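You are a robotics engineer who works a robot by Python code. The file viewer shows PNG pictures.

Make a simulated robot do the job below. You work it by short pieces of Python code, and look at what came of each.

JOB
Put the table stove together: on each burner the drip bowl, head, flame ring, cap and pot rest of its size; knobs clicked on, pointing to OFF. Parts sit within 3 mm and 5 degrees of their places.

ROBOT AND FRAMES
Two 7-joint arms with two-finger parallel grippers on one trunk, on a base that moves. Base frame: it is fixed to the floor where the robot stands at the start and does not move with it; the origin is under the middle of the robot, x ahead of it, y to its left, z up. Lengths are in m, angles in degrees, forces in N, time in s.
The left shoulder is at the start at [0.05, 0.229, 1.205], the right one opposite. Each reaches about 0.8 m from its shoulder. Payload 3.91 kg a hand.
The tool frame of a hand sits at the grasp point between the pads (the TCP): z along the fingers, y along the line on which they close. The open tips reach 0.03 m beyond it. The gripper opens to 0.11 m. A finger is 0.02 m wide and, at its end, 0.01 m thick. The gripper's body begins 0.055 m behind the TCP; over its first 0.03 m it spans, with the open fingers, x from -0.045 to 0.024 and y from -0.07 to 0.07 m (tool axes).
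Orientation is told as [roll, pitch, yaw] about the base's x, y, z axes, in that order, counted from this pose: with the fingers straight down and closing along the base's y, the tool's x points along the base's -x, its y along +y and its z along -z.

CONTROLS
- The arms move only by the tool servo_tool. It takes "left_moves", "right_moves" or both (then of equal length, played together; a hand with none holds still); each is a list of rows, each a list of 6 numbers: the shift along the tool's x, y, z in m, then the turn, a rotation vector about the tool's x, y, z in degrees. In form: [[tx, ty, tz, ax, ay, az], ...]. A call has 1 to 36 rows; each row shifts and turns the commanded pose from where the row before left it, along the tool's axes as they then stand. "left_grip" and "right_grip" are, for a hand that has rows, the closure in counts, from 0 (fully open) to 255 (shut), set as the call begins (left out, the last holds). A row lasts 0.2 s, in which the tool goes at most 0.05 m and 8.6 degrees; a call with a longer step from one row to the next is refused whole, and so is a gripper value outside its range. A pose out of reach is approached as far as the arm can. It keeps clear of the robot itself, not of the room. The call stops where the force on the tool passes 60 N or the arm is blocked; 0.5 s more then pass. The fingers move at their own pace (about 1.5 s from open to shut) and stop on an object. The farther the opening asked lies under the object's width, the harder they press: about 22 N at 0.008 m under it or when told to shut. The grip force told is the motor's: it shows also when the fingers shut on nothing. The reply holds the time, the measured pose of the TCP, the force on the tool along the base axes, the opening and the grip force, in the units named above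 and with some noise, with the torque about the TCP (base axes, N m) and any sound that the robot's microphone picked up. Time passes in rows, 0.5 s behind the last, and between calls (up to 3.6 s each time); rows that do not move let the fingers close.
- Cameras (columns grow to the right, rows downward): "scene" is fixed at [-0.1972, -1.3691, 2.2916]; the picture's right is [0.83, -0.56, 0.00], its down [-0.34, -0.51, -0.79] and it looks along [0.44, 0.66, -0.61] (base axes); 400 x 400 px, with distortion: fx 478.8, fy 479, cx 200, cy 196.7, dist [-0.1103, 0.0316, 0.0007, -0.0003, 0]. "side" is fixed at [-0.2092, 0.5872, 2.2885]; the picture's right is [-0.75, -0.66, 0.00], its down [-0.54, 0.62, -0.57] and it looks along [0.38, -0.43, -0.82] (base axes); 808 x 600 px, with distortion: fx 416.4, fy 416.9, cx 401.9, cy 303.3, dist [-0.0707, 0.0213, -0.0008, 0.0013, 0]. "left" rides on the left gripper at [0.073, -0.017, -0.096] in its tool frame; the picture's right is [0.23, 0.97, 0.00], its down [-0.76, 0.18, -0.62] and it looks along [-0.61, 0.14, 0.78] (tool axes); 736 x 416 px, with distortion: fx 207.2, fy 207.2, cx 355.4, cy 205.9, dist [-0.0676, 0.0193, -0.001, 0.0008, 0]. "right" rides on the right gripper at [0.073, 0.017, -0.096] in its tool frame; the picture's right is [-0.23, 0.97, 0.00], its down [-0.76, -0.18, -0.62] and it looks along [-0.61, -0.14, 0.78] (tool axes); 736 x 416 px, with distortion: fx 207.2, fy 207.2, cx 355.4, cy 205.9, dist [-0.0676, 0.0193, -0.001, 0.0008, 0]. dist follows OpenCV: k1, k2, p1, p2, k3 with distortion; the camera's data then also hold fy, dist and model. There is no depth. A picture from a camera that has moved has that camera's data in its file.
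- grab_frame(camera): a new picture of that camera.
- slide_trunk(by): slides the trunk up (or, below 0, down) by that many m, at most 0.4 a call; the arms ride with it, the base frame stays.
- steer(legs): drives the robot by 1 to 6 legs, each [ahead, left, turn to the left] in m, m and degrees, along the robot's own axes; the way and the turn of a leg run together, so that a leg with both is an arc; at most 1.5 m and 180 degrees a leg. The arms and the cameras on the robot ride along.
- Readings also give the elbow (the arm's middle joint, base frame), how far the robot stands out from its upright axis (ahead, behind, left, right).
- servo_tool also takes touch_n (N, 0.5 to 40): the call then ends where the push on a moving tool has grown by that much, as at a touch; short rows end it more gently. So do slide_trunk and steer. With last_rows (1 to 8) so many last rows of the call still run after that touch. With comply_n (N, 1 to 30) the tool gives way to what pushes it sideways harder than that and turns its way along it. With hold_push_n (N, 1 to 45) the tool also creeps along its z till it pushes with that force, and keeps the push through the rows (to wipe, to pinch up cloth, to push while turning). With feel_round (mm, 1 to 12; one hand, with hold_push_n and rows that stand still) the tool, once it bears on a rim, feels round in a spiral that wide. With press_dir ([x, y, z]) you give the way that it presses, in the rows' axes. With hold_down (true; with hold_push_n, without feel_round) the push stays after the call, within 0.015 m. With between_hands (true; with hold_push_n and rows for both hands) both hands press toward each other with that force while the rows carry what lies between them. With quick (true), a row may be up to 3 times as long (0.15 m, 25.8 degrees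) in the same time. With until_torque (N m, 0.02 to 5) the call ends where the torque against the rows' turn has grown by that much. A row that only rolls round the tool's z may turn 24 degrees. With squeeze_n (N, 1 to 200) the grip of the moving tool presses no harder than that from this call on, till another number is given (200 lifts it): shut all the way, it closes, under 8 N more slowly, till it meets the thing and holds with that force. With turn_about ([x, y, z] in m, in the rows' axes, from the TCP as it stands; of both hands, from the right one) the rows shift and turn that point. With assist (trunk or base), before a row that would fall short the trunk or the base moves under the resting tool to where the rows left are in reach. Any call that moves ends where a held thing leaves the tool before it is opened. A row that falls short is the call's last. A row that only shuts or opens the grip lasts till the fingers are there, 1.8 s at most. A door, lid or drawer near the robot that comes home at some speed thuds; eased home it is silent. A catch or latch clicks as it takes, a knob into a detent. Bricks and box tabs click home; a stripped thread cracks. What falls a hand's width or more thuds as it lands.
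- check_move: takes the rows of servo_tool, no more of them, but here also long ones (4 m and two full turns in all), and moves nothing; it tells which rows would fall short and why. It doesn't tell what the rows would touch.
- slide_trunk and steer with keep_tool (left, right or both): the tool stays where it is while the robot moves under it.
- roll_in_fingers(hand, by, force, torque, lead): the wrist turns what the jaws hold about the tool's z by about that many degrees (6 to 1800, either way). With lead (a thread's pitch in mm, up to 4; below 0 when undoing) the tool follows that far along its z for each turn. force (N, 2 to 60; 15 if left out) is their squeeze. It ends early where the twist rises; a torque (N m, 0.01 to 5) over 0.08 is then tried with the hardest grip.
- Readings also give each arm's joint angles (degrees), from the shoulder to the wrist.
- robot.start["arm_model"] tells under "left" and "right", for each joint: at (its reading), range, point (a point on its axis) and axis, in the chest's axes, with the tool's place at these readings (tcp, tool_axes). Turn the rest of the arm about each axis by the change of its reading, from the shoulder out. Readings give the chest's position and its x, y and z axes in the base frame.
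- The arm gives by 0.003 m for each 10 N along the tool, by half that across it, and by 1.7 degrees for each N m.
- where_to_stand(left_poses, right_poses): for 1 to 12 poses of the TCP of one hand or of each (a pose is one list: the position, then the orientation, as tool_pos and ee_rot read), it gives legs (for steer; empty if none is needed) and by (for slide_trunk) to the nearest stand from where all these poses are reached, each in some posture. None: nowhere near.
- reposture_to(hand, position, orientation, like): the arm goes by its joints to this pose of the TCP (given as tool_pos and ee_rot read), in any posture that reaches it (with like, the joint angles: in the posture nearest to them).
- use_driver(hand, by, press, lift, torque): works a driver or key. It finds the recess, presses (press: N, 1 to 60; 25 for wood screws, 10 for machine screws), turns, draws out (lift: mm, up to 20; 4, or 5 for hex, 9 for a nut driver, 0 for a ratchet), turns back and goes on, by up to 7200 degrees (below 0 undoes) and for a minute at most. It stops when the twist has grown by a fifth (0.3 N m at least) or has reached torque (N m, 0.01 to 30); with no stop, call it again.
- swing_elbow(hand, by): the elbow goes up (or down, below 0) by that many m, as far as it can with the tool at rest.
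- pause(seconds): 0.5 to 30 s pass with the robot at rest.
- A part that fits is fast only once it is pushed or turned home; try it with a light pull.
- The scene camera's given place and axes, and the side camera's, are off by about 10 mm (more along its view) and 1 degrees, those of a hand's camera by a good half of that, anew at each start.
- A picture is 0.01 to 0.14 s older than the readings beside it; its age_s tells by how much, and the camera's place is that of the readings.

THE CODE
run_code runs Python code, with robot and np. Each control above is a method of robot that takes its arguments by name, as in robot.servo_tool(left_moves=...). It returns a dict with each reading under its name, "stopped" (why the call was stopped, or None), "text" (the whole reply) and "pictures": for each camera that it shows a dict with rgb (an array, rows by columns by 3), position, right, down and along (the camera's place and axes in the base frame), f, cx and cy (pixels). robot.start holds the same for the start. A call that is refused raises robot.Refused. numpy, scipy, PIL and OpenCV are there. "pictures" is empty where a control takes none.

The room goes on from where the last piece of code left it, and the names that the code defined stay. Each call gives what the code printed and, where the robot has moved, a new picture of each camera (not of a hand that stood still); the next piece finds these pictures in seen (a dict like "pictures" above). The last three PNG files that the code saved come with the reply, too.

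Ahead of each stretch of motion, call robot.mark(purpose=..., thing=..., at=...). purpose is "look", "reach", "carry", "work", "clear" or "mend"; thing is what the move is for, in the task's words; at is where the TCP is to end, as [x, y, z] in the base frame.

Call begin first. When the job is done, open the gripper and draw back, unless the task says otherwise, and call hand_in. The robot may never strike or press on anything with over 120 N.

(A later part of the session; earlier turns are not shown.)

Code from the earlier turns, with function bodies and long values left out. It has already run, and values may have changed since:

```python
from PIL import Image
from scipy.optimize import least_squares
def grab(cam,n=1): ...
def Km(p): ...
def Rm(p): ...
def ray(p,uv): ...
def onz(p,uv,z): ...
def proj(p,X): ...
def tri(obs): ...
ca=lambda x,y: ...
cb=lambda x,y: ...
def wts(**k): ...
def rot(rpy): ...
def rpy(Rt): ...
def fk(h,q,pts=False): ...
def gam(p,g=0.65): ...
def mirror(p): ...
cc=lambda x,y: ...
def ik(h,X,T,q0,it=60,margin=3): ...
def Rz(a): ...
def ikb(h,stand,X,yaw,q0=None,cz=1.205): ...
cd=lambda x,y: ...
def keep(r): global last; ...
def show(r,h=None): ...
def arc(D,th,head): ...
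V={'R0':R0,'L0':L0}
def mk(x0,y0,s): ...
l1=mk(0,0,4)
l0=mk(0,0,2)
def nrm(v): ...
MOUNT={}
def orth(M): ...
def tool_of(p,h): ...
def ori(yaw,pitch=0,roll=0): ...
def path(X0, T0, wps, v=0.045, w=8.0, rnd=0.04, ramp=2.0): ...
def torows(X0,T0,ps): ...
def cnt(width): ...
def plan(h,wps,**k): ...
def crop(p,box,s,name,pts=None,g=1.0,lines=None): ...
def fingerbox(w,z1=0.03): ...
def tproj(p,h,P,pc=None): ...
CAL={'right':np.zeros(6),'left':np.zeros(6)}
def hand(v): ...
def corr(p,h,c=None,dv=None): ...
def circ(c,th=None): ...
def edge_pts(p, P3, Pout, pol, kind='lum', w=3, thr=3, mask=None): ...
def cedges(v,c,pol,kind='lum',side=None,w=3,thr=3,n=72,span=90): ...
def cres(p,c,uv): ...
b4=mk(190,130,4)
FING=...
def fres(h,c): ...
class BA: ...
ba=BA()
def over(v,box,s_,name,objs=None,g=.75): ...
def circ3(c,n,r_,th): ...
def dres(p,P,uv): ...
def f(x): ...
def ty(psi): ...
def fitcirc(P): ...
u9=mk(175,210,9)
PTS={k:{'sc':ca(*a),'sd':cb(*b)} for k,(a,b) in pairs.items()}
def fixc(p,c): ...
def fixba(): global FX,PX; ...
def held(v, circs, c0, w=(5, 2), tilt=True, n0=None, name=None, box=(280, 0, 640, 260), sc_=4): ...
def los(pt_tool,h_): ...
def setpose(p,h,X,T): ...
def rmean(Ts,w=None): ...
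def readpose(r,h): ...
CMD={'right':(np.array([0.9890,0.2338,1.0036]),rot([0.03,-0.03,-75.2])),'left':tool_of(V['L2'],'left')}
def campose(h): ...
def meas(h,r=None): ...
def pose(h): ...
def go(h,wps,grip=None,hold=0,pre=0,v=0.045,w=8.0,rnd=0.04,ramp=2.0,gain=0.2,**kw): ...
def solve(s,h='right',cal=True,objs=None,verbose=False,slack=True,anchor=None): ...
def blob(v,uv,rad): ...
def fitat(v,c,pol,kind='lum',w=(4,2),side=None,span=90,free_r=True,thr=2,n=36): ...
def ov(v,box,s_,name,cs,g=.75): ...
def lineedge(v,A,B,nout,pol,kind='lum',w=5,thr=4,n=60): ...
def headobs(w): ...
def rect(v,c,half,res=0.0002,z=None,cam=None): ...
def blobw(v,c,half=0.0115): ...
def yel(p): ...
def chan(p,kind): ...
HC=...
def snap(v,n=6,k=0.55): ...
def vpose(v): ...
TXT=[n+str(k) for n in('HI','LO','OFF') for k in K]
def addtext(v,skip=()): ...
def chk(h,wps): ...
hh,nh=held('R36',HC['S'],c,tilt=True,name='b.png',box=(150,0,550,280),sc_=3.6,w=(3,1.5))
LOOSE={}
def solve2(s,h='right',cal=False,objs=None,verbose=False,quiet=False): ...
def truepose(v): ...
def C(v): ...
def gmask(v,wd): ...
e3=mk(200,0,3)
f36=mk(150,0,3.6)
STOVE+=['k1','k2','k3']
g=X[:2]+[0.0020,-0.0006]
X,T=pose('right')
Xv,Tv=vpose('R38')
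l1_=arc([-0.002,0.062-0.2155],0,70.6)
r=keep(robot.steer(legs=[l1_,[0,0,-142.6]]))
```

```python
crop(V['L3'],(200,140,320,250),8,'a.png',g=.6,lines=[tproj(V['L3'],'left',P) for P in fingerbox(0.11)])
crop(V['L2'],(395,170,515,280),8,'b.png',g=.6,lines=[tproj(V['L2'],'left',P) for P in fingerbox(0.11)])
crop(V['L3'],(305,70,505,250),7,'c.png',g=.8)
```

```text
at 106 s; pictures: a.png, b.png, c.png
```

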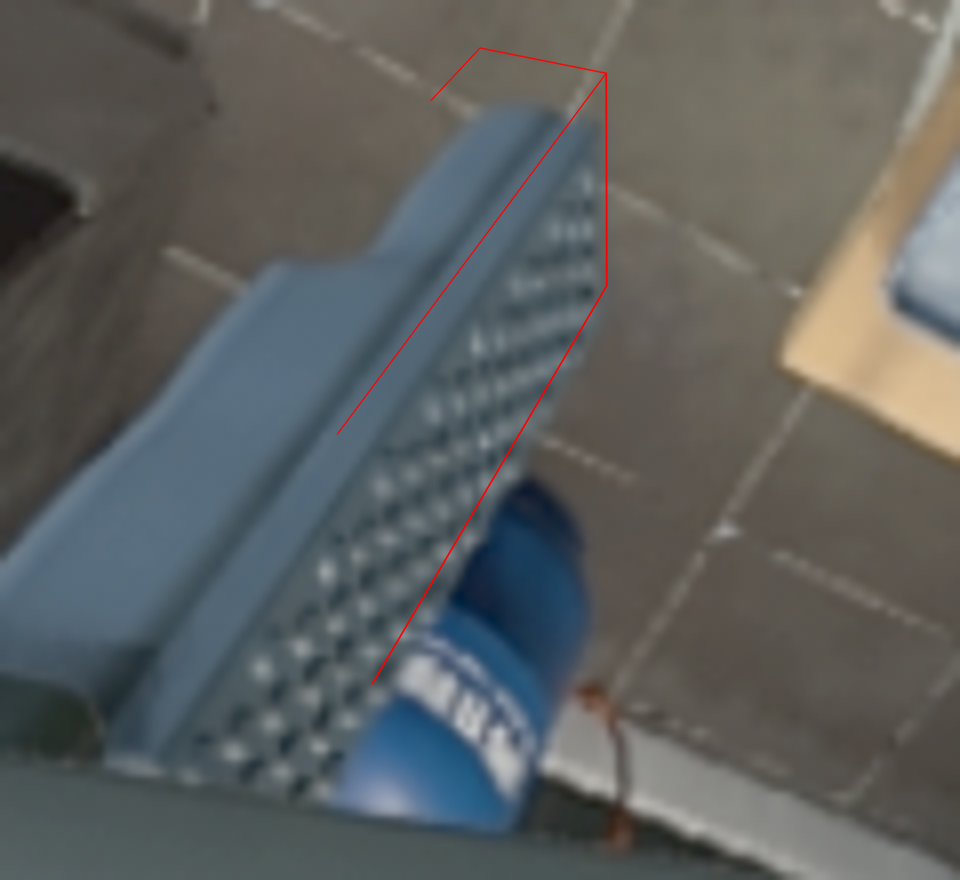

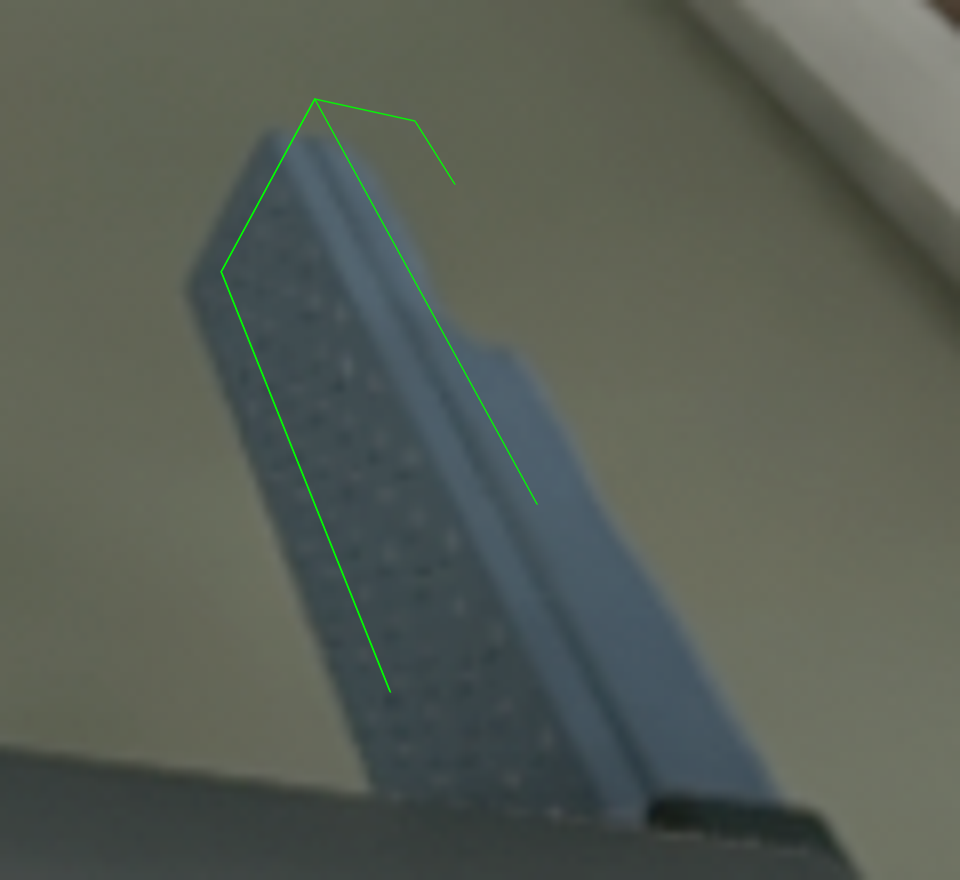

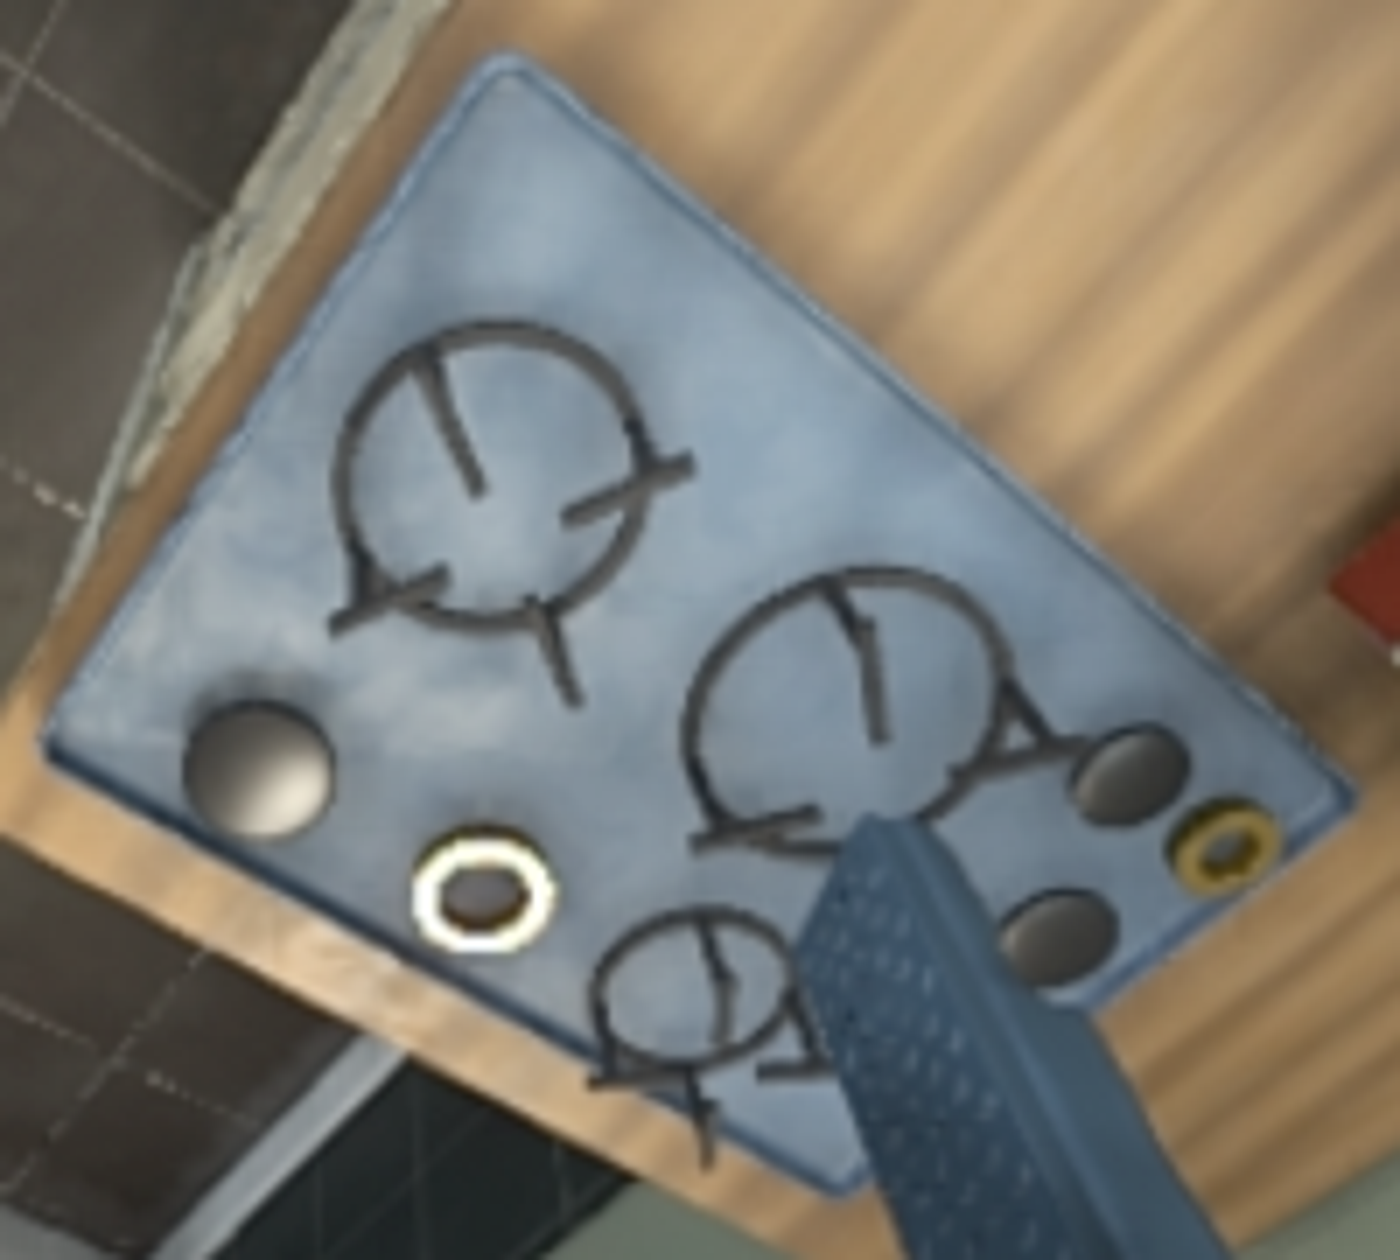

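```python
fa=mk(200,140,8);fb=mk(395,170,8);l3=mk(300,0,3.2);m7=mk(305,70,7);l2=mk(0,0,4)
FING['left']=[([.01,-.055,.03],fa(604,118)),([-.01,-.055,.03],fa(606,318)),([.01,.055,.03],fb(270,128)),([-.01,.055,.03],fb(183,287))]
known=[('L3',ba.p('stFR'),l3(657,524)),('L3',ba.p('stBR'),l3(817,697)),('L3',ba.p('HI2'),l3(1250,172)),('L3',ba.p('LO2'),l3(1116,206)),('L3',ba.p('LO3'),l3(791,447)),('L3',ba.p('HI3'),l3(866,433)),
('L3',np.array([*ba.c('bM','top')[:2],0.980]),l3(1269,408)),('L3',np.array([*ba.c('bS','top')[:2],0.980]),l3(918,598)),
('L1',ba.c('bowlL','hole')[:3],l1(399,241)),('L2',ba.c('bowlL','hole')[:3],l2(498,171)),('L1',ba.c('hM','dark')[:3],l1(652,490)),('L2',ba.c('hM','dark')[:3],l2(742,433)),('L0',ba.c('bowlM','hole')[:3],l0(830,506)),('L0',ba.c('hM','dark')[:3],l0(1001,414))]
def f(c): return np.concatenate([fres('left',c)/0.7,c[:3]/0.004,c[3:]/0.008]+[(proj(corr(V[v],'left',c),X)-uv)/1.2 for v,X,uv in known])
s=least_squares(f,np.zeros(6),x_scale=1e-3,loss='soft_l1');CAL['left']=s.x
print(s.x[:3]*1e3,np.degrees(s.x[3:]),fres('left',s.x).round(1),(s.fun[14:].reshape(-1,2)*1.2).round(1).tolist())
r38=mk(0,0,2.6);r39=mk(0,0,2)
PTS['ringL'].update(L3=m7(483,895),R38=r38(85,476));PTS['ringS'].update(L3=m7(1230,852),R38=r38(571,413),R21=e3(466,697));PTS['ringM'].update(R38=r38(497,540),R39=r39(80,381))
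PTS['capS'].update(L3=m7(1130,775),R38=r38(438,370),R39=r39(215,367));PTS['capM'].update(L3=m7(1058,937),R38=r38(525,478),R39=r39(179,395))
PTS['capL']={'L3':m7(259,771),'sc':u9(508,700)}
PTS['stoveFR'].update(L3=l3(657,524),R36=(55.5,114));PTS['stoveBR'].update(L3=l3(817,697),R21=e3(896,552))
for v in('R1','R2'):PTS['stoveBL'].pop(v)
PTS['stoveBL'].update(R24=f36(1303,486))
PTS['restM_c']={'L3':m7(492,476),'sc':u9(338,522),'R0':b4(502,293)};PTS['restL_c']={'L3':m7(848,712),'sc':u9(616,378)};PTS['restS_c']={'L3':m7(697,992),'sc':u9(872,502)}
PTS['restM_bar']={'L3':m7(478,495),'sc':u9(346,469),'R0':b4(495,328)}
fixba()
```

```text
[ 4.82740629  1.07304173 -3.02872063] [-0.02016101  0.20713531  0.12886365] [ 0.  -0.2 -0.1  0.1  0.1 -0.2  0.1  0.7] [[-0.1, -0.5], [-1.0, -0.4], [-1.5, -0.5], [0.2, -0.4], [-0.5, -0.7], [-0.5, -0.4], [1.3, 0.9], [1.7, 0.1], [0.3, -0.2], [0.1, -0.3], [-0.3, -0.3], [0.4, 0.1], [-0.4, -0.0], [-0.9, 1.7]]
[-0.004   0.0026  0.0049 -0.0065 -0.0049 -0.0091 -0.006   0.0013 -0.0069
  0.0003 -0.0002  0.0051]
stoveFL [0.8669 0.3456 0.9451] {'sc': [-1.6, 0.1], 'sd': [0.7, 0.6], 'R1': [-0.0, 0.3], 'R2': [-0.3, 0.2]}
stoveBL [1.1432 0.3371 0.946 ] {'sc': [0.4, -0.2], 'sd': [-0.4, -0.0], 'R7': [-0.1, 0.1], 'R24': [0.1, -0.0]}
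stoveBR [ 1.1268 -0.1599  0.9466] {'sc': [0.1, -0.3], 'sd': [-0.1, 0.3], 'L3': [-0.7, -0.5], 'R21': [0.1, -0.0]}
stoveFR [ 0.8582 -0.1522  0.9458] {'sc': [-0.2, -0.1], 'sd': [-0.7, -1.0], 'L3': [-0.3, -0.6], 'R36': [0.0, 0.1]}
tabBR [ 1.1767 -0.5154  0.8747] {'sc': [0.1, -0.2], 'sd': [0.2, 0.2]}
tabFR [ 0.5169 -0.5146  0.8742] {'sc': [0.5, -0.3], 'sd': [0.0, 0.3], 'R0': [-0.1, -0.2]}
matR_BL [ 0.9554 -0.1936  0.8901] {'sc': [0.0, -0.0], 'sd': [0.0, 0.0]}
matR_BR [ 0.9558 -0.4672  0.8856] {'sc': [0.1, -0.1], 'sd': [0.1, 0.1]}
matR_FL [ 0.5343 -0.1881  0.8856] {'sc': [-0.3, -0.0], 'sd': [-1.1, 0.2], 'R0': [-0.4, 0.1]}
matL_BL [0.9656 0.6508 0.8877] {'sc': [-0.1, 0.1], 'sd': [-0.1, -0.1]}
matL_FL [0.5445 0.665  0.8897] {'sc': [0.4, -0.3], 'sd': [0.2, 0.2]}
b1 [1.0521 0.2459 0.9605] {'sc': [0.1, -0.3], 'sd': [0.0, 0.0], 'R7': [-0.1, -0.0]}
b2 [1.0452 0.0817 0.9633] {'sc': [-0.1, 0.1], 'sd': [-0.1, -0.1]}
b3 [ 1.0399 -0.0738  0.9654] {'sc': [-0.1, 0.2], 'sd': [-0.1, -0.2]}
k1 [0.9196 0.2496 0.954 ] {'sc': [-0.0, 0.1], 'sd': [-0.0, -0.0]}
k2 [0.9145 0.0848 0.9538] {'sc': [0.0, -0.0], 'sd': [0.0, 0.0]}
k3 [ 0.9112 -0.0687  0.9528] {'sc': [-0.1, 0.1], 'sd': [-0.1, -0.1]}
bowlM [0.8317 0.4664 0.8848] {'sc': [0.3, 0.3], 'sd': [0.2, -0.1], 'R1': [-0.1, 0.1], 'R2': [-0.0, 0.2], 'R0': [0.1, -0.4], 'R6': [-0.0, 0.0]}
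ringS [ 0.9333 -0.2373  0.8917] {'sc': [0.1, -0.0], 'sd': [0.1, -0.1], 'L3': [0.1, -0.0], 'R38': [-0.2, -0.6], 'R21': [1.3, 0.3]}
ringM [ 0.8984 -0.3848  0.8914] {'sc': [0.1, 0.1], 'sd': [0.2, -0.1], 'R38': [-0.1, -0.8], 'R39': [-0.1, 0.9]}
capS [ 0.874  -0.2395  0.8896] {'sc': [0.0, 0.2], 'sd': [0.1, -0.2], 'L3': [0.3, 0.4], 'R38': [0.2, -1.1], 'R39': [-0.6, 0.0]}
capM [ 0.9135 -0.3059  0.8901] {'sc': [-0.3, 0.3], 'sd': [0.2, -0.0], 'L3': [-0.0, 0.4], 'R38': [0.1, -1.2], 'R39': [-0.2, 0.8]}
holeL [0.6345 0.495  0.8853] {'sd': [-0.0, 0.0], 'R3': [-0.2, -0.2], 'R2': [-0.6, 0.2], 'R1': [0.3, 0.2]}
holeS [0.7661 0.6005 0.8858] {'sd': [0.0, -0.1], 'R3': [0.1, 0.2], 'R0': [-0.1, -0.7]}
ringL [ 0.7051 -0.4215  0.8905] {'sc': [0.3, 0.6], 'R0': [0.5, -0.1], 'L3': [0.0, -0.4], 'R38': [-0.1, 0.3]}
capL [ 0.6028 -0.4244  0.8916] {'L3': [-0.0, -0.0], 'sc': [0.1, -0.0]}
restM_c [ 0.6077 -0.2913  0.8824] {'L3': [-0.2, 0.3], 'sc': [-0.1, 0.0], 'R0': [0.4, -0.1]}
restL_c [ 0.7724 -0.2856  0.8772] {'L3': [0.0, 0.0], 'sc': [-0.0, 0.0]}
restS_c [ 0.8171 -0.4161  0.8802] {'L3': [-0.0, -0.0], 'sc': [0.0, -0.0]}
restM_bar [ 0.6001 -0.2888  0.9195] {'L3': [1.1, 0.8], 'sc': [-2.7, -0.2], 'R0': [-0.3, -1.8]}
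at 106 s; pictures: none, as the robot has not moved
```

```python
pre=[0.7051,-0.4215,0.975]
ck=chk('left',[(pre,ori(-90)),([0.7051,-0.4215,0.912],None),([0.7051,-0.4215,1.02],None),([0.95,0.0,1.06],ori(-50)),([1.051,0.246,1.06],ori(-30)),([1.051,0.246,1.0],ori(-30))]);print(ck)
robot.mark(purpose='reach',thing='large flame ring',at=[0.7051,-0.4215,0.913])
go('left',[([0.69,-0.41,1.03],ori(-88)),(pre,ori(-90))],grip=cnt(0.076),rnd=0.06)
snap('L4',8)
crop(V['L4'],(100,0,660,280),2.6,'a.png',g=.8)
```

```text
every row is in reach
t108.4 11rows cmd [ 0.705  -0.4209  0.9751] [ -0.   0. -90.] meas-cmd [-0.4  3.1  0.5] [0.2 0.1 0.2] F [0.2, 0.9, 0.7] M [0.02, 0.02, -0.04] w 0.0758 gf 0.1 
    q [88.9, 25.2, -97.4, 46.3, 94.8, -83.8, -0.9] chest [0.2349, 0.0646, 1.2053]
at 108 s; pictures: scene, left, side, a.png
```

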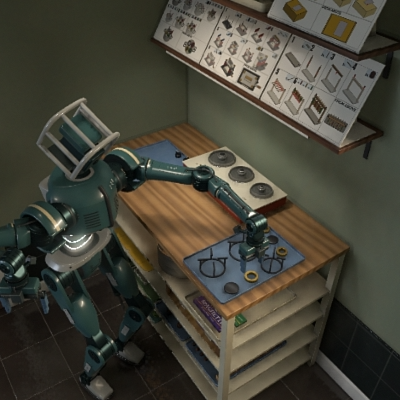

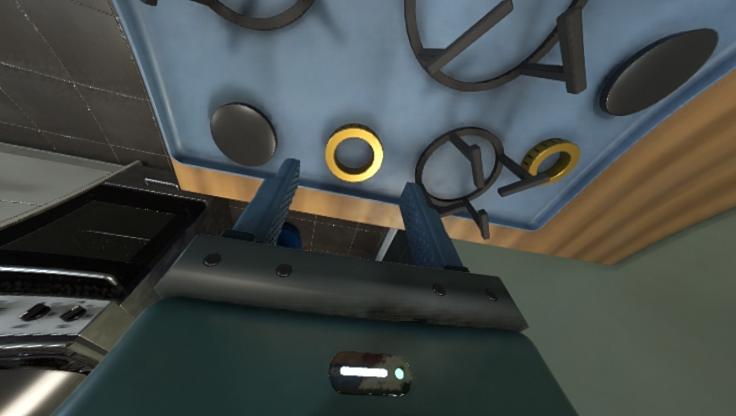

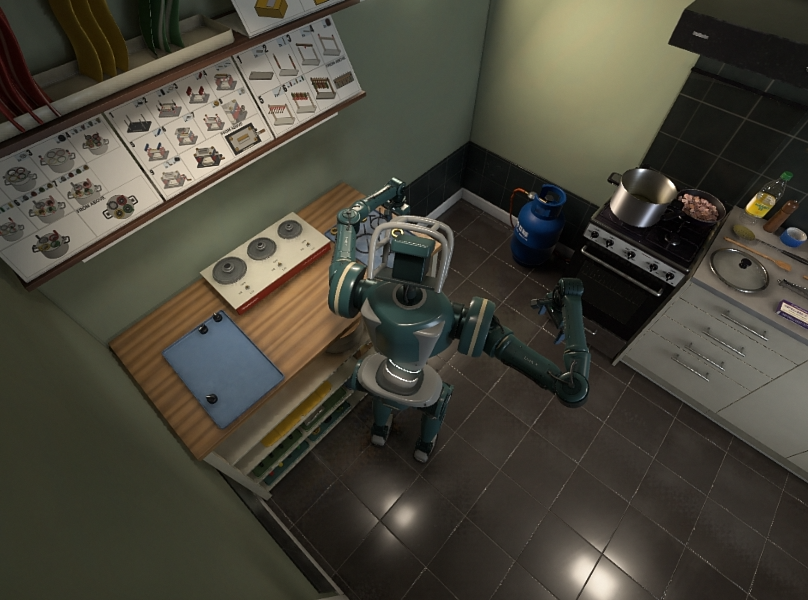

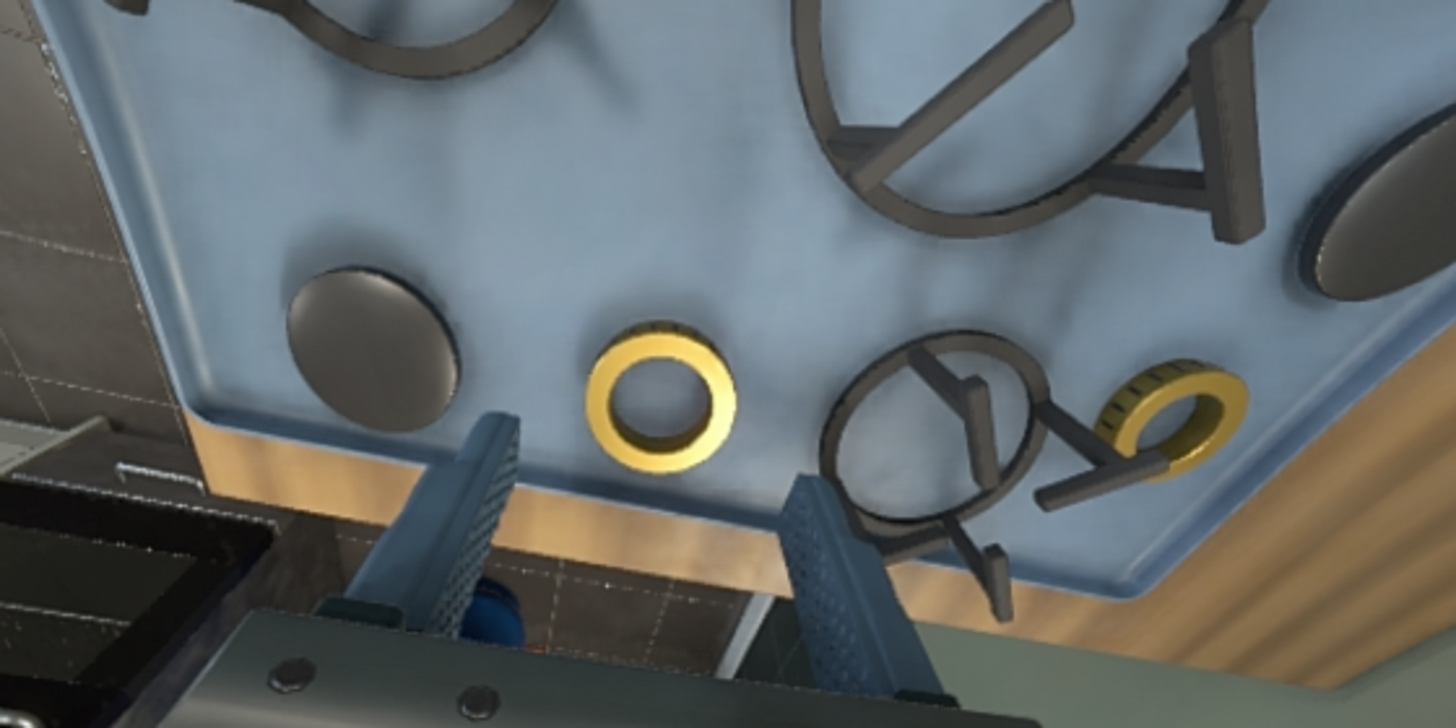

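```python
g26=mk(100,0,2.6)
def circ_from(v,uvs,z): x,y,r_=fitcirc(onz(C(v),uvs,z));return [x,y,z,r_]
print(circ_from('L4',[g26(586,400),g26(736,405),g26(660,473),g26(660,333)],0.891),circ_from('L4',[g26(609,400),g26(712,403),g26(660,451),g26(660,357)],0.891))
for o,xy,ro,ri in[('rL',(.7051,-.4215),.0275,.019),('rM',(.8984,-.3848),.024,.0155),('rS',(.9333,-.2373),.0205,.012)]:
    ba.addc(o,'out',[*xy,.891,ro]);ba.addc(o,'in',[*xy,.891,ri])
LOOSE.update({'R38':[0.003,0.006],'L3':[0.0015,0.003],'L4':[0.0015,0.003]})
ba.DD['R38']=ba.DD['R36'].copy()
a=over('L4',(300,100,420,200),6,None,objs=['rL']);b=over('L4',(490,110,610,210),6,None,objs=['rM']);c=over('R38',(150,130,270,230),6,None,objs=['rM','rS']);d=over('L3',(340,160,460,260),6,None,objs=['rL'])
Image.fromarray(np.vstack([np.hstack([a,b]),np.hstack([c,d])])).save('a.png')
```

```text
[np.float64(0.7066854270972723), np.float64(-0.42448657277458235), 0.891, np.float64(0.027331684436380843)] [np.float64(0.7063068884351277), np.float64(-0.4237019809870491), 0.891, np.float64(0.01853897398255204)]
at 108 s; pictures: a.png
```

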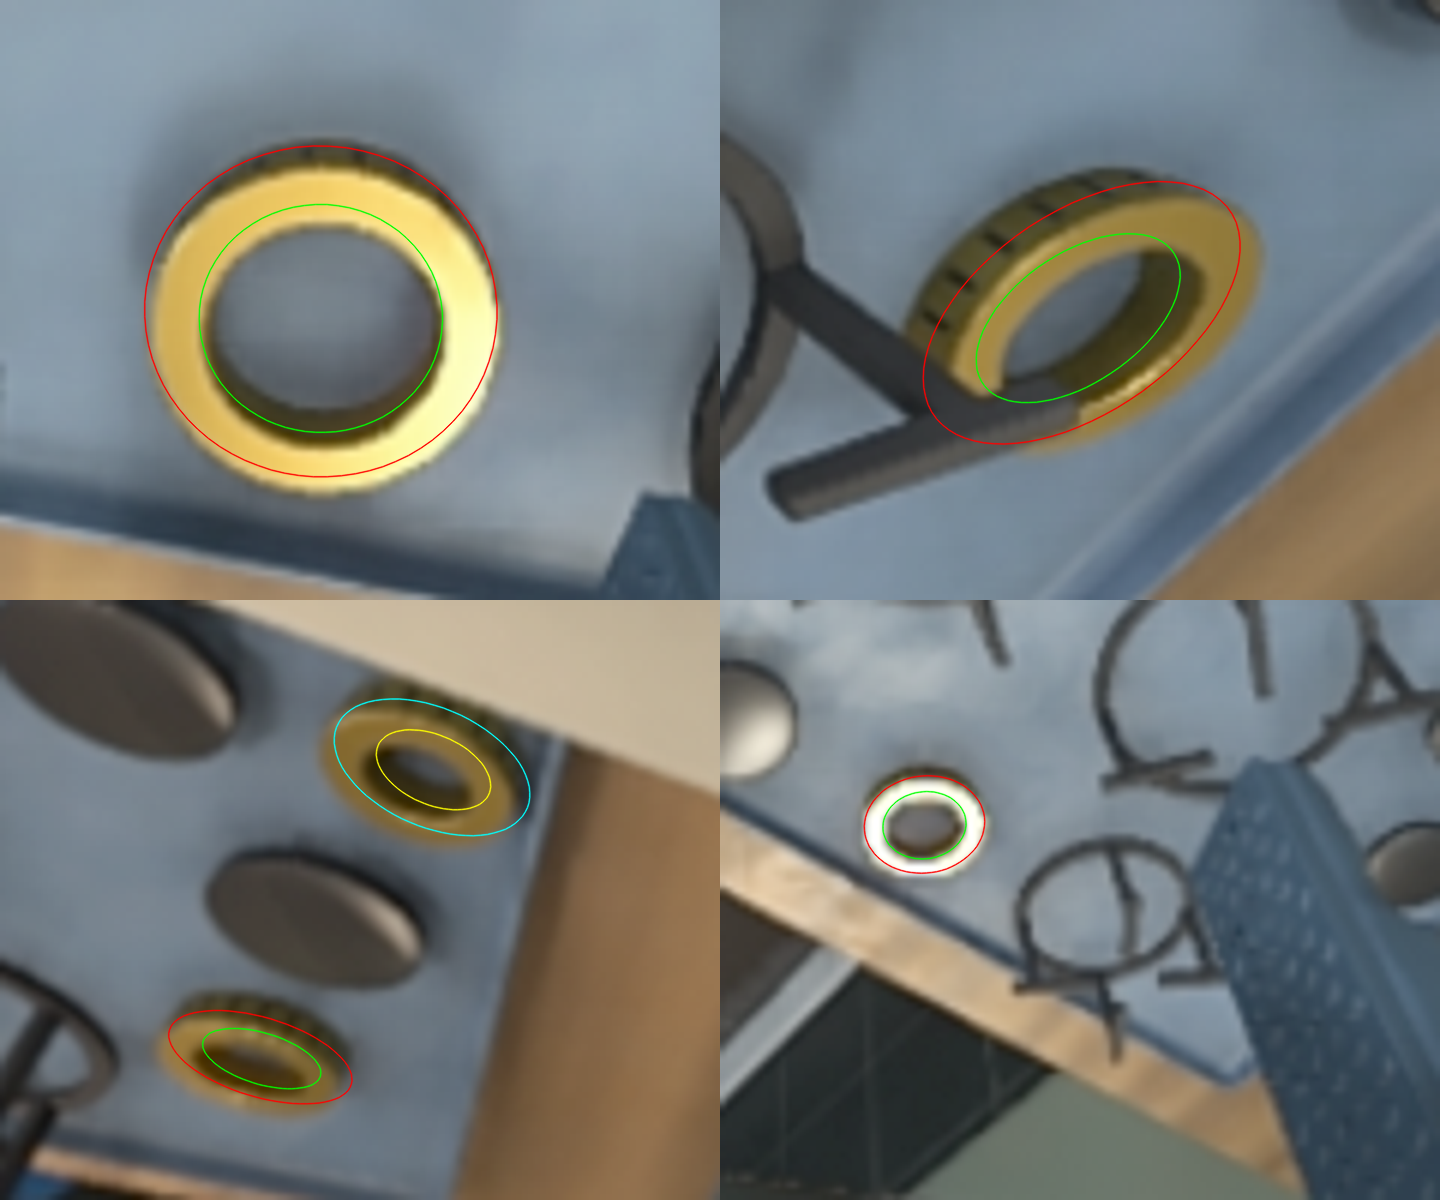

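```python
ba.par['rL.x'],ba.par['rL.y']=0.7063,-0.4230
for o in('rL','rM','rS'): ba.par[o+'.out.z']=ba.par[o+'.in.z']=0.8935
ba.par['rL.out.r']=.0270;ba.par['rL.in.r']=.0183
ba.obs('L4','rL','out',-1,'r',w=2.5);ba.obs('L4','rL','in',1,'r',w=2.5)
Xv,Tv=vpose('L4');X,T=pose('left');d=np.array([0.7063,-0.4228,0.9175])-Xv
go('left',[(X+d*[1,1,0.4],T),(X+d,T)],v=0.025,ramp=1.5)
snap('L5',8);LOOSE['L5']=[0.001,0.003];LOOSE['L4']=[0.001,0.003]
for w in(4,2):
    ba.obs('L5','rL','out',-1,'r',w=w);ba.obs('L5','rL','in',1,'r',w=w)
    ba.solve(objs=['rL'],verbose=True if w==2 else False,quiet=w>2)
over('L5',(100,0,660,280),2.6,'a.png',objs=['rL','rM'])
X,T=truepose('L5');print(T.T@(ba.c('rL','out')[:3]-X))
```

```text
t109.5 4rows cmd [ 0.7062 -0.4242  0.9171] [ -0.    0.1 -89.9] meas-cmd [-1.6 -0.3 -0.8] [0.1 0.1 0.1] F [-0.1, 0.2, 0.5] M [0.03, 0.0, 0.0] w 0.0758 gf 0.0 
    q [82.6, 21.6, -96.6, 39.3, 93.0, -78.9, -4.1] chest [0.2348, 0.0645, 1.2052]
   L4 rL out 72 mean -0.01 rms 0.19
   L4 rL in 72 mean 0.01 rms 0.12
   L5 rL out 72 mean -0.04 rms 0.30
   L5 rL in 72 mean -0.01 rms 0.13
L4 offset [ 0.4  0.1 -0. ] [ 0.01 -0.01  0.  ]
L5 offset [-0.4 -0.1  0. ] [0.   0.04 0.  ]
rL x=0.7062(0.8) y=-0.4221(2.1) out.z=0.8956(3.9) out.r=0.0265(0.7) in.z=0.8954(3.9) in.r=0.0187(0.5)
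[0.00234594 0.00121345 0.02122648]
at 110 s; pictures: scene, left, side, a.png
```

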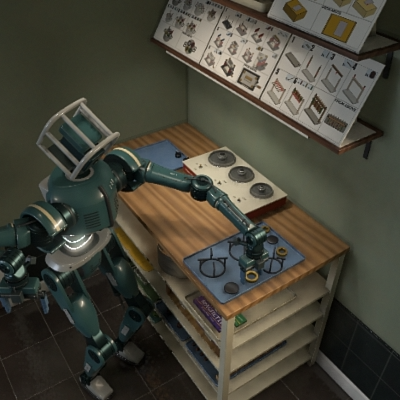

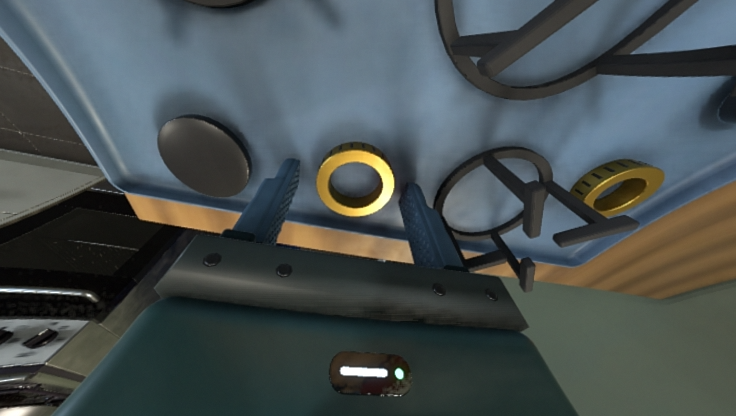

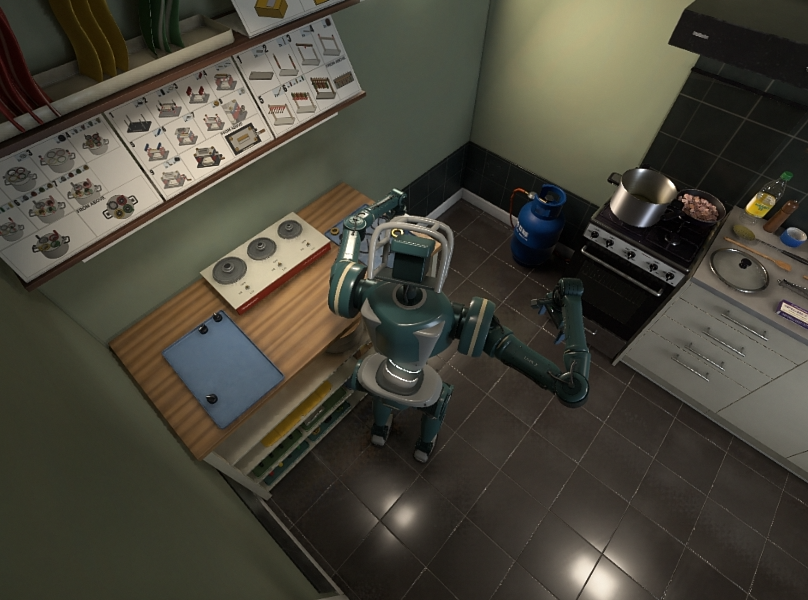

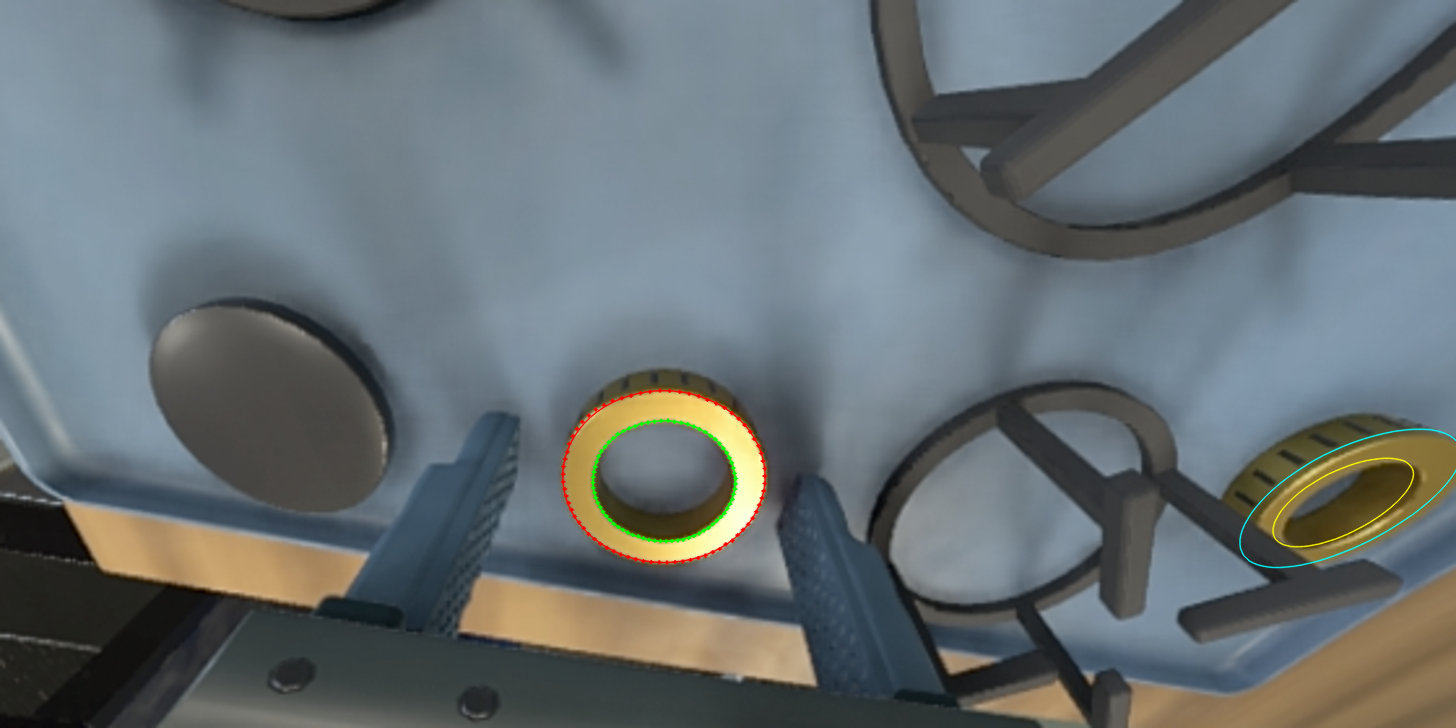

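```python
robot.mark(purpose='carry',thing='large flame ring',at=[1.051,0.246,1.009])
go('left',[],grip=255,hold=1)
snap('L6');RC={'L':[(0,.0268,-1,'r',None),(0,.0189,1,'r',None)]}
c,n=held('L6',RC['L'],[0.002,0,0.0225],tilt=False,w=(3,1.5))
camt=MOUNT['left'][0]+CAL['left'][:3]
HEAD={s_:np.array([*ba.c('b'+s_,'top')[:2],0.9800]) for s_ in 'LMS'}
X,T=pose('left');Tt=ori(-25);tgt=HEAD['L']-Tt@los(c+[0,0,0.0065],0.015)
go('left',[(X+[0,0.005,0.11],T),([0.93,-0.02,1.07],ori(-55)),(tgt+[-0.01,-0.02,0.035],Tt),(tgt,Tt)],rnd=0.06)
snap('L7',8);LOOSE['L7']=[0.002,0.005]
hr,nr=held('L7',RC['L'],c,tilt=True,w=(3,1.5))
p=C('L7')
crop(V['L7'],(60,0,600,280),2.7,'a.png',g=.8,lines=[proj(p,circ([*HEAD['L'],.0137])),proj(p,circ(ba.c('bL','ring')))],pts=[proj(p,[ba.p(k) for k in TXT+['stBL']])])
```

```text
t110.7 1rows cmd [ 0.7062 -0.4242  0.9171] [ -0.    0.1 -89.9] meas-cmd [-1.   0.  -0.8] [0.1 0.  0.1] F [0.1, 0.1, 0.1] M [0.01, 0.01, -0.02] w 0.0519 gf 21.7 
    q [82.6, 21.7, -96.7, 39.4, 92.9, -78.8, -4.0] chest [0.2348, 0.0646, 1.2052]
held centre(tool) [0.0015 0.0001 0.0223] tilt deg(tool x,y) [ 0.1  -0.06] med res 0.12 world [ 0.7057 -0.4226  0.8945]
t115.7 22rows cmd [1.0441 0.2473 1.0235] [ -0.   0. -25.] meas-cmd [ 3.   0.2 -1.4] [-0.   0.1  0.1] F [0.5, -0.2, -1.0] M [0.02, 0.01, -0.03] w 0.0519 gf 22.1 
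    q [103.1, 97.0, -93.4, 30.8, 81.0, -93.6, -23.4] chest [0.2342, 0.063, 1.2033]
held centre(tool) [0.0004 0.0002 0.025 ] tilt deg(tool x,y) [ 3.31 -1.99] med res 0.35 world [1.0452 0.2477 0.9979]
at 116 s; pictures: scene, left, side, a.png
```

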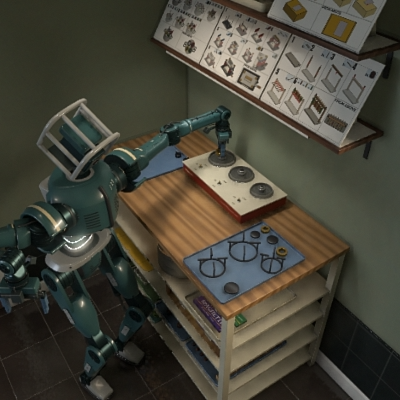

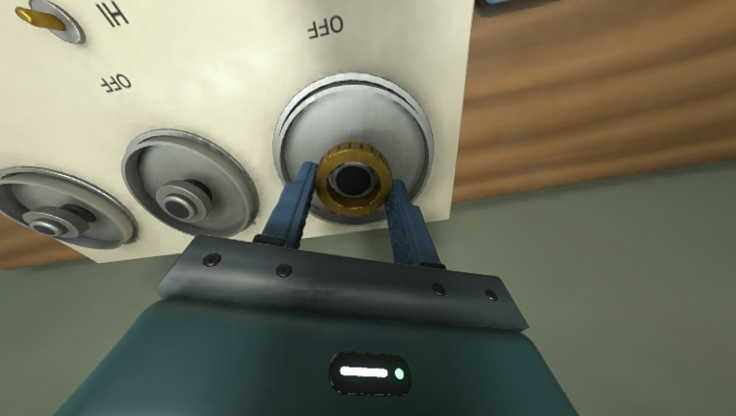

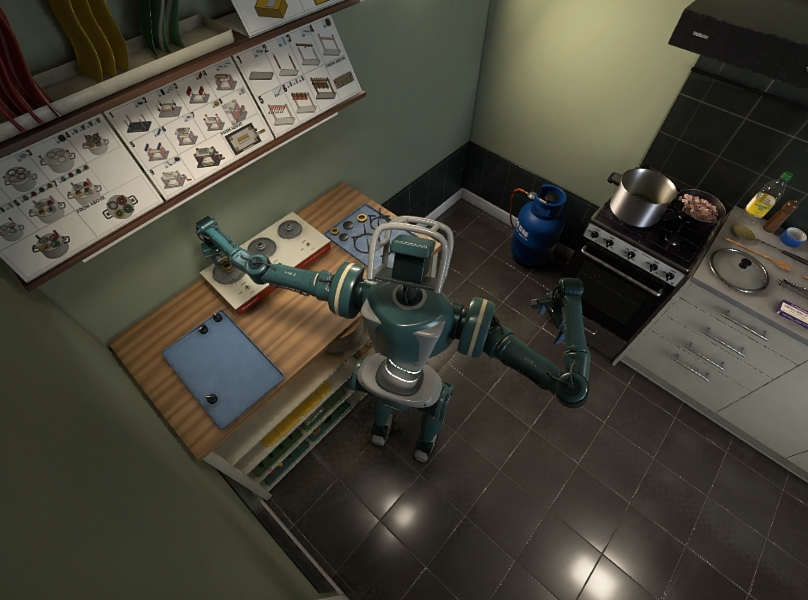

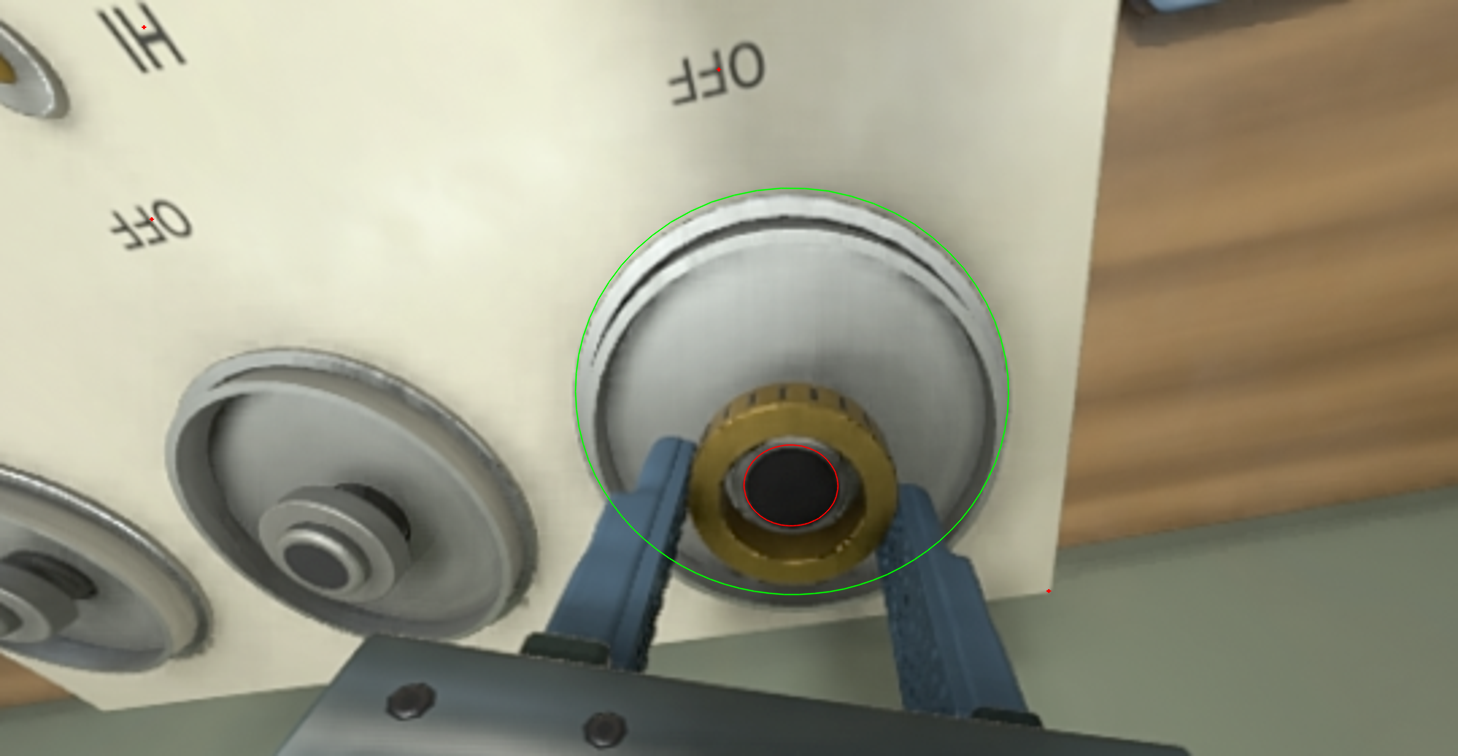

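```python
for s_,r_ in zip('LMS',(.0137,.0102,.0068)):
    ba.addc('H'+s_,'dark',[*HEAD[s_],r_]);ba.prior['H'+s_+'.dark.r']=(r_,0.0001);ba.prior['H'+s_+'.dark.z']=(0.9798,0.0005)
STOVE+=['HL','HM','HS']
def addstove(v,heads='',rings='',wash=(),w=2.5):
    addtext(v)
    for s_ in heads: ba.obs(v,'H'+s_,'dark',1,'lum',w=w,n=30,thr=2)
    for s_ in rings: ba.obs(v,'b'+s_,'ring',1,'lum',w=w,side='near',span=70,thr=3,n=120)
    for k in wash: ba.obs(v,'k%d'%k,'wash',1,'lum',w=w,side='near',span=70,thr=3,n=48)
addstove('R27','L','L',[1]);addstove('R32','M','M',[2]);addstove('R38','S','S',[3],w=2)
g27=mk(60,0,2.7)
ba.po+=[('L7','stBL',np.array(g27(1056,593))),('L7','stBR',np.array(g27(103,711))),('L3','stFR',np.array(l3(657,524))),('L3','stBR',np.array(l3(817,697)))]
for k,uv in[('HI2',l3(1250,172)),('LO2',l3(1116,206)),('LO3',l3(791,447)),('HI3',l3(866,433))]: ba.po.append(('L3',k,blobw('L3',ba.p(k))))
addstove('L7','LM','L',[2],w=3);ba.obs('L3','HM','dark',1,'lum',w=2,n=30,thr=2)
ba.solve(objs=STOVE,cal=['left'],quiet=True)
addstove('L7','LM','LM',[2],w=2)
ba.solve(objs=STOVE,cal=['left'],verbose=['L7','L3'])
ba.addc('rL','bot',[0,0,0.882,0.027]);ba.prior['rL.bot.r']=(0.0270,0.0002)
for v in('L4','L5'):ba.obs(v,'rL','bot',1,'lum',w=2.5,side='near',span=50)
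ba.prior['rL.out.r']=(0.0264,0.0003)
ba.solve(objs=['rL'],verbose=True)
RC['L']=[(0,ba.par['rL.out.r'],-1,'r',None),(0,ba.par['rL.in.r'],1,'r',None)]
c,n=held('L6',RC['L'],c,tilt=False,w=(3,1.5))
X,T=truepose('L7');print('ring',X+T@c,'head',ba.c('HL','dark'))
crop(V['L7'],(300,125,410,230),10,'a.png',g=.7,lines=[proj(C('L7'),circ([*(X+T@c),q[1]])) for q in RC['L']]+[proj(C('L7'),circ(ba.c('HL','dark')))])
```

```text
[('HI2', [0.3, 0.3]), ('LO2', [-0.2, 0.7]), ('OFF1', [0.5, -0.1]), ('OFF2', [0.2, 0.5])]
[('HI2', [-1.1, -2.3]), ('HI3', [-0.7, -2.0]), ('LO2', [-1.5, -1.8]), ('LO3', [-1.1, -0.2]), ('OFF2', [-0.9, -1.3]), ('OFF3', [-0.8, 0.5])]
[('OFF3', [0.2, 1.4])]
code43:26: RuntimeWarning: invalid value encountered in divide
  bg=cv2.GaussianBlur(cv2.morphologyEx(a,cv2.MORPH_CLOSE,np.ones((17,17))),(0,0),3);m=np.clip(1-a/bg-0.08,0,None)
[('OFF2', [0.4, 2.6])]
left cal mm [ 4.49  1.26 -3.43] deg [-0.03  0.39  0.27] sd [0.58 0.56 0.62] [0.16 0.18 0.14]
[('OFF2', [0.2, 0.1])]
left cal mm [ 4.47  1.37 -3.46] deg [0.01 0.4  0.28] sd [0.58 0.55 0.62] [0.16 0.18 0.14]
   L3 HM dark 22 mean 0.10 rms 0.37
   L7 HL dark 30 mean -0.02 rms 0.11
   L7 HM dark 30 mean -0.23 rms 0.40
   L7 bL ring 41 mean -0.04 rms 0.38
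   L7 bM ring 38 mean 0.15 rms 0.11
   L7 k2 wash 16 mean 0.11 rms 0.25
   L7 stBL [-1.8 -0.3]
   L7 stBR [0.3 0.1]
   L3 stFR [-0.1  0.1]
   L3 stBR [-0.5 -0.1]
   L3 HI2 [ 0.7 -2.8]
   L3 LO2 [-1.4  0.8]
   L3 LO3 [-0.2  0.3]
   L3 HI3 [ 1.  -1.8]
   L7 OFF2 [-0.2  0.1]
L7 offset [-0.5  0.4 -1.2] [-0.17 -0.19 -0.18]
L3 offset [-1.  -0.   0.4] [0.14 0.04 0.  ]
HI1 x=0.9218(0.3) y=0.2842(0.3) z=0.9456(0.5)
HI2 x=0.9165(0.3) y=0.1186(0.3) z=0.9445(0.3)
HI3 x=0.9112(0.4) y=-0.0362(0.4) z=0.9451(0.5)
HL x=1.0513(0.3) y=0.2464(0.3) dark.z=0.9795(0.4) dark.r=0.0137(0.1)
HM x=1.0460(0.3) y=0.0805(0.4) dark.z=0.9785(0.3) dark.r=0.0102(0.1)
HS x=1.0393(0.5) y=-0.0722(0.6) dark.z=0.9797(0.5) dark.r=0.0067(0.1)
LO1 x=0.8892(0.4) y=0.2506(0.3) z=0.9460(0.5)
LO2 x=0.8851(0.4) y=0.0858(0.4) z=0.9468(0.4)
LO3 x=0.8794(0.5) y=-0.0692(0.5) z=0.9466(0.4)
OFF1 x=0.9523(0.3) y=0.2496(0.3) z=0.9456(0.6)
OFF2 x=0.9475(0.3) y=0.0845(0.4) z=0.9462(0.4)
OFF3 x=0.9421(0.4) y=-0.0703(0.5) z=0.9462(0.6)
bL x=1.0513(0.3) y=0.2462(0.3) top.z=0.9620(0.2) top.r=0.0119(0.1) ring.z=0.9465(0.2) ring.r=0.0726(0.2)
bM x=1.0460(0.3) y=0.0809(0.3) top.z=0.9622(0.2) top.r=0.0104(0.1) ring.z=0.9465(0.2) ring.r=0.0640(0.2)
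bS x=1.0404(0.3) y=-0.0740(0.4) top.z=0.9620(0.2) top.r=0.0088(0.1) ring.z=0.9464(0.2) ring.r=0.0558(0.2)
k1 x=0.9207(0.3) y=0.2497(0.3) wash.z=0.9462(0.2) wash.r=0.0096(0.1)
k2 x=0.9159(0.3) y=0.0846(0.3) wash.z=0.9463(0.2) wash.r=0.0095(0.1)
k3 x=0.9108(0.4) y=-0.0702(0.4) wash.z=0.9463(0.2) wash.r=0.0093(0.1)
stBL x=1.1433(0.6) y=0.3375(0.3) z=0.9461(0.5)
stBR x=1.1271(0.6) y=-0.1605(0.7) z=0.9465(0.4)
stFR x=0.8585(0.5) y=-0.1522(0.7) z=0.9462(0.4)
   L4 rL out 72 mean -0.03 rms 0.19
   L4 rL in 72 mean 0.01 rms 0.12
   L5 rL out 72 mean -0.05 rms 0.30
   L5 rL in 72 mean -0.00 rms 0.14
   L4 rL bot 20 mean 0.02 rms 0.10
   L5 rL bot 20 mean 0.01 rms 0.11
L4 offset [0.4 0.  0.1] [ 0.01 -0.02  0.  ]
L5 offset [-0.4 -0.  -0.1] [0.   0.04 0.  ]
rL x=0.7063(0.7) y=-0.4222(1.0) out.z=0.8953(1.4) out.r=0.0265(0.2) in.z=0.8951(1.4) in.r=0.0187(0.2) bot.z=0.8824(2.0) bot.r=0.0269(0.2)
held centre(tool) [0.0022 0.     0.0211] tilt deg(tool x,y) [ 0.1  -0.06] med res 0.12 world [ 0.7056 -0.422   0.8956]
ring [1.0430137  0.2486471  1.00055039] head [1.05130675 0.24636202 0.97952196 0.0137005 ]
at 116 s; pictures: a.png
```

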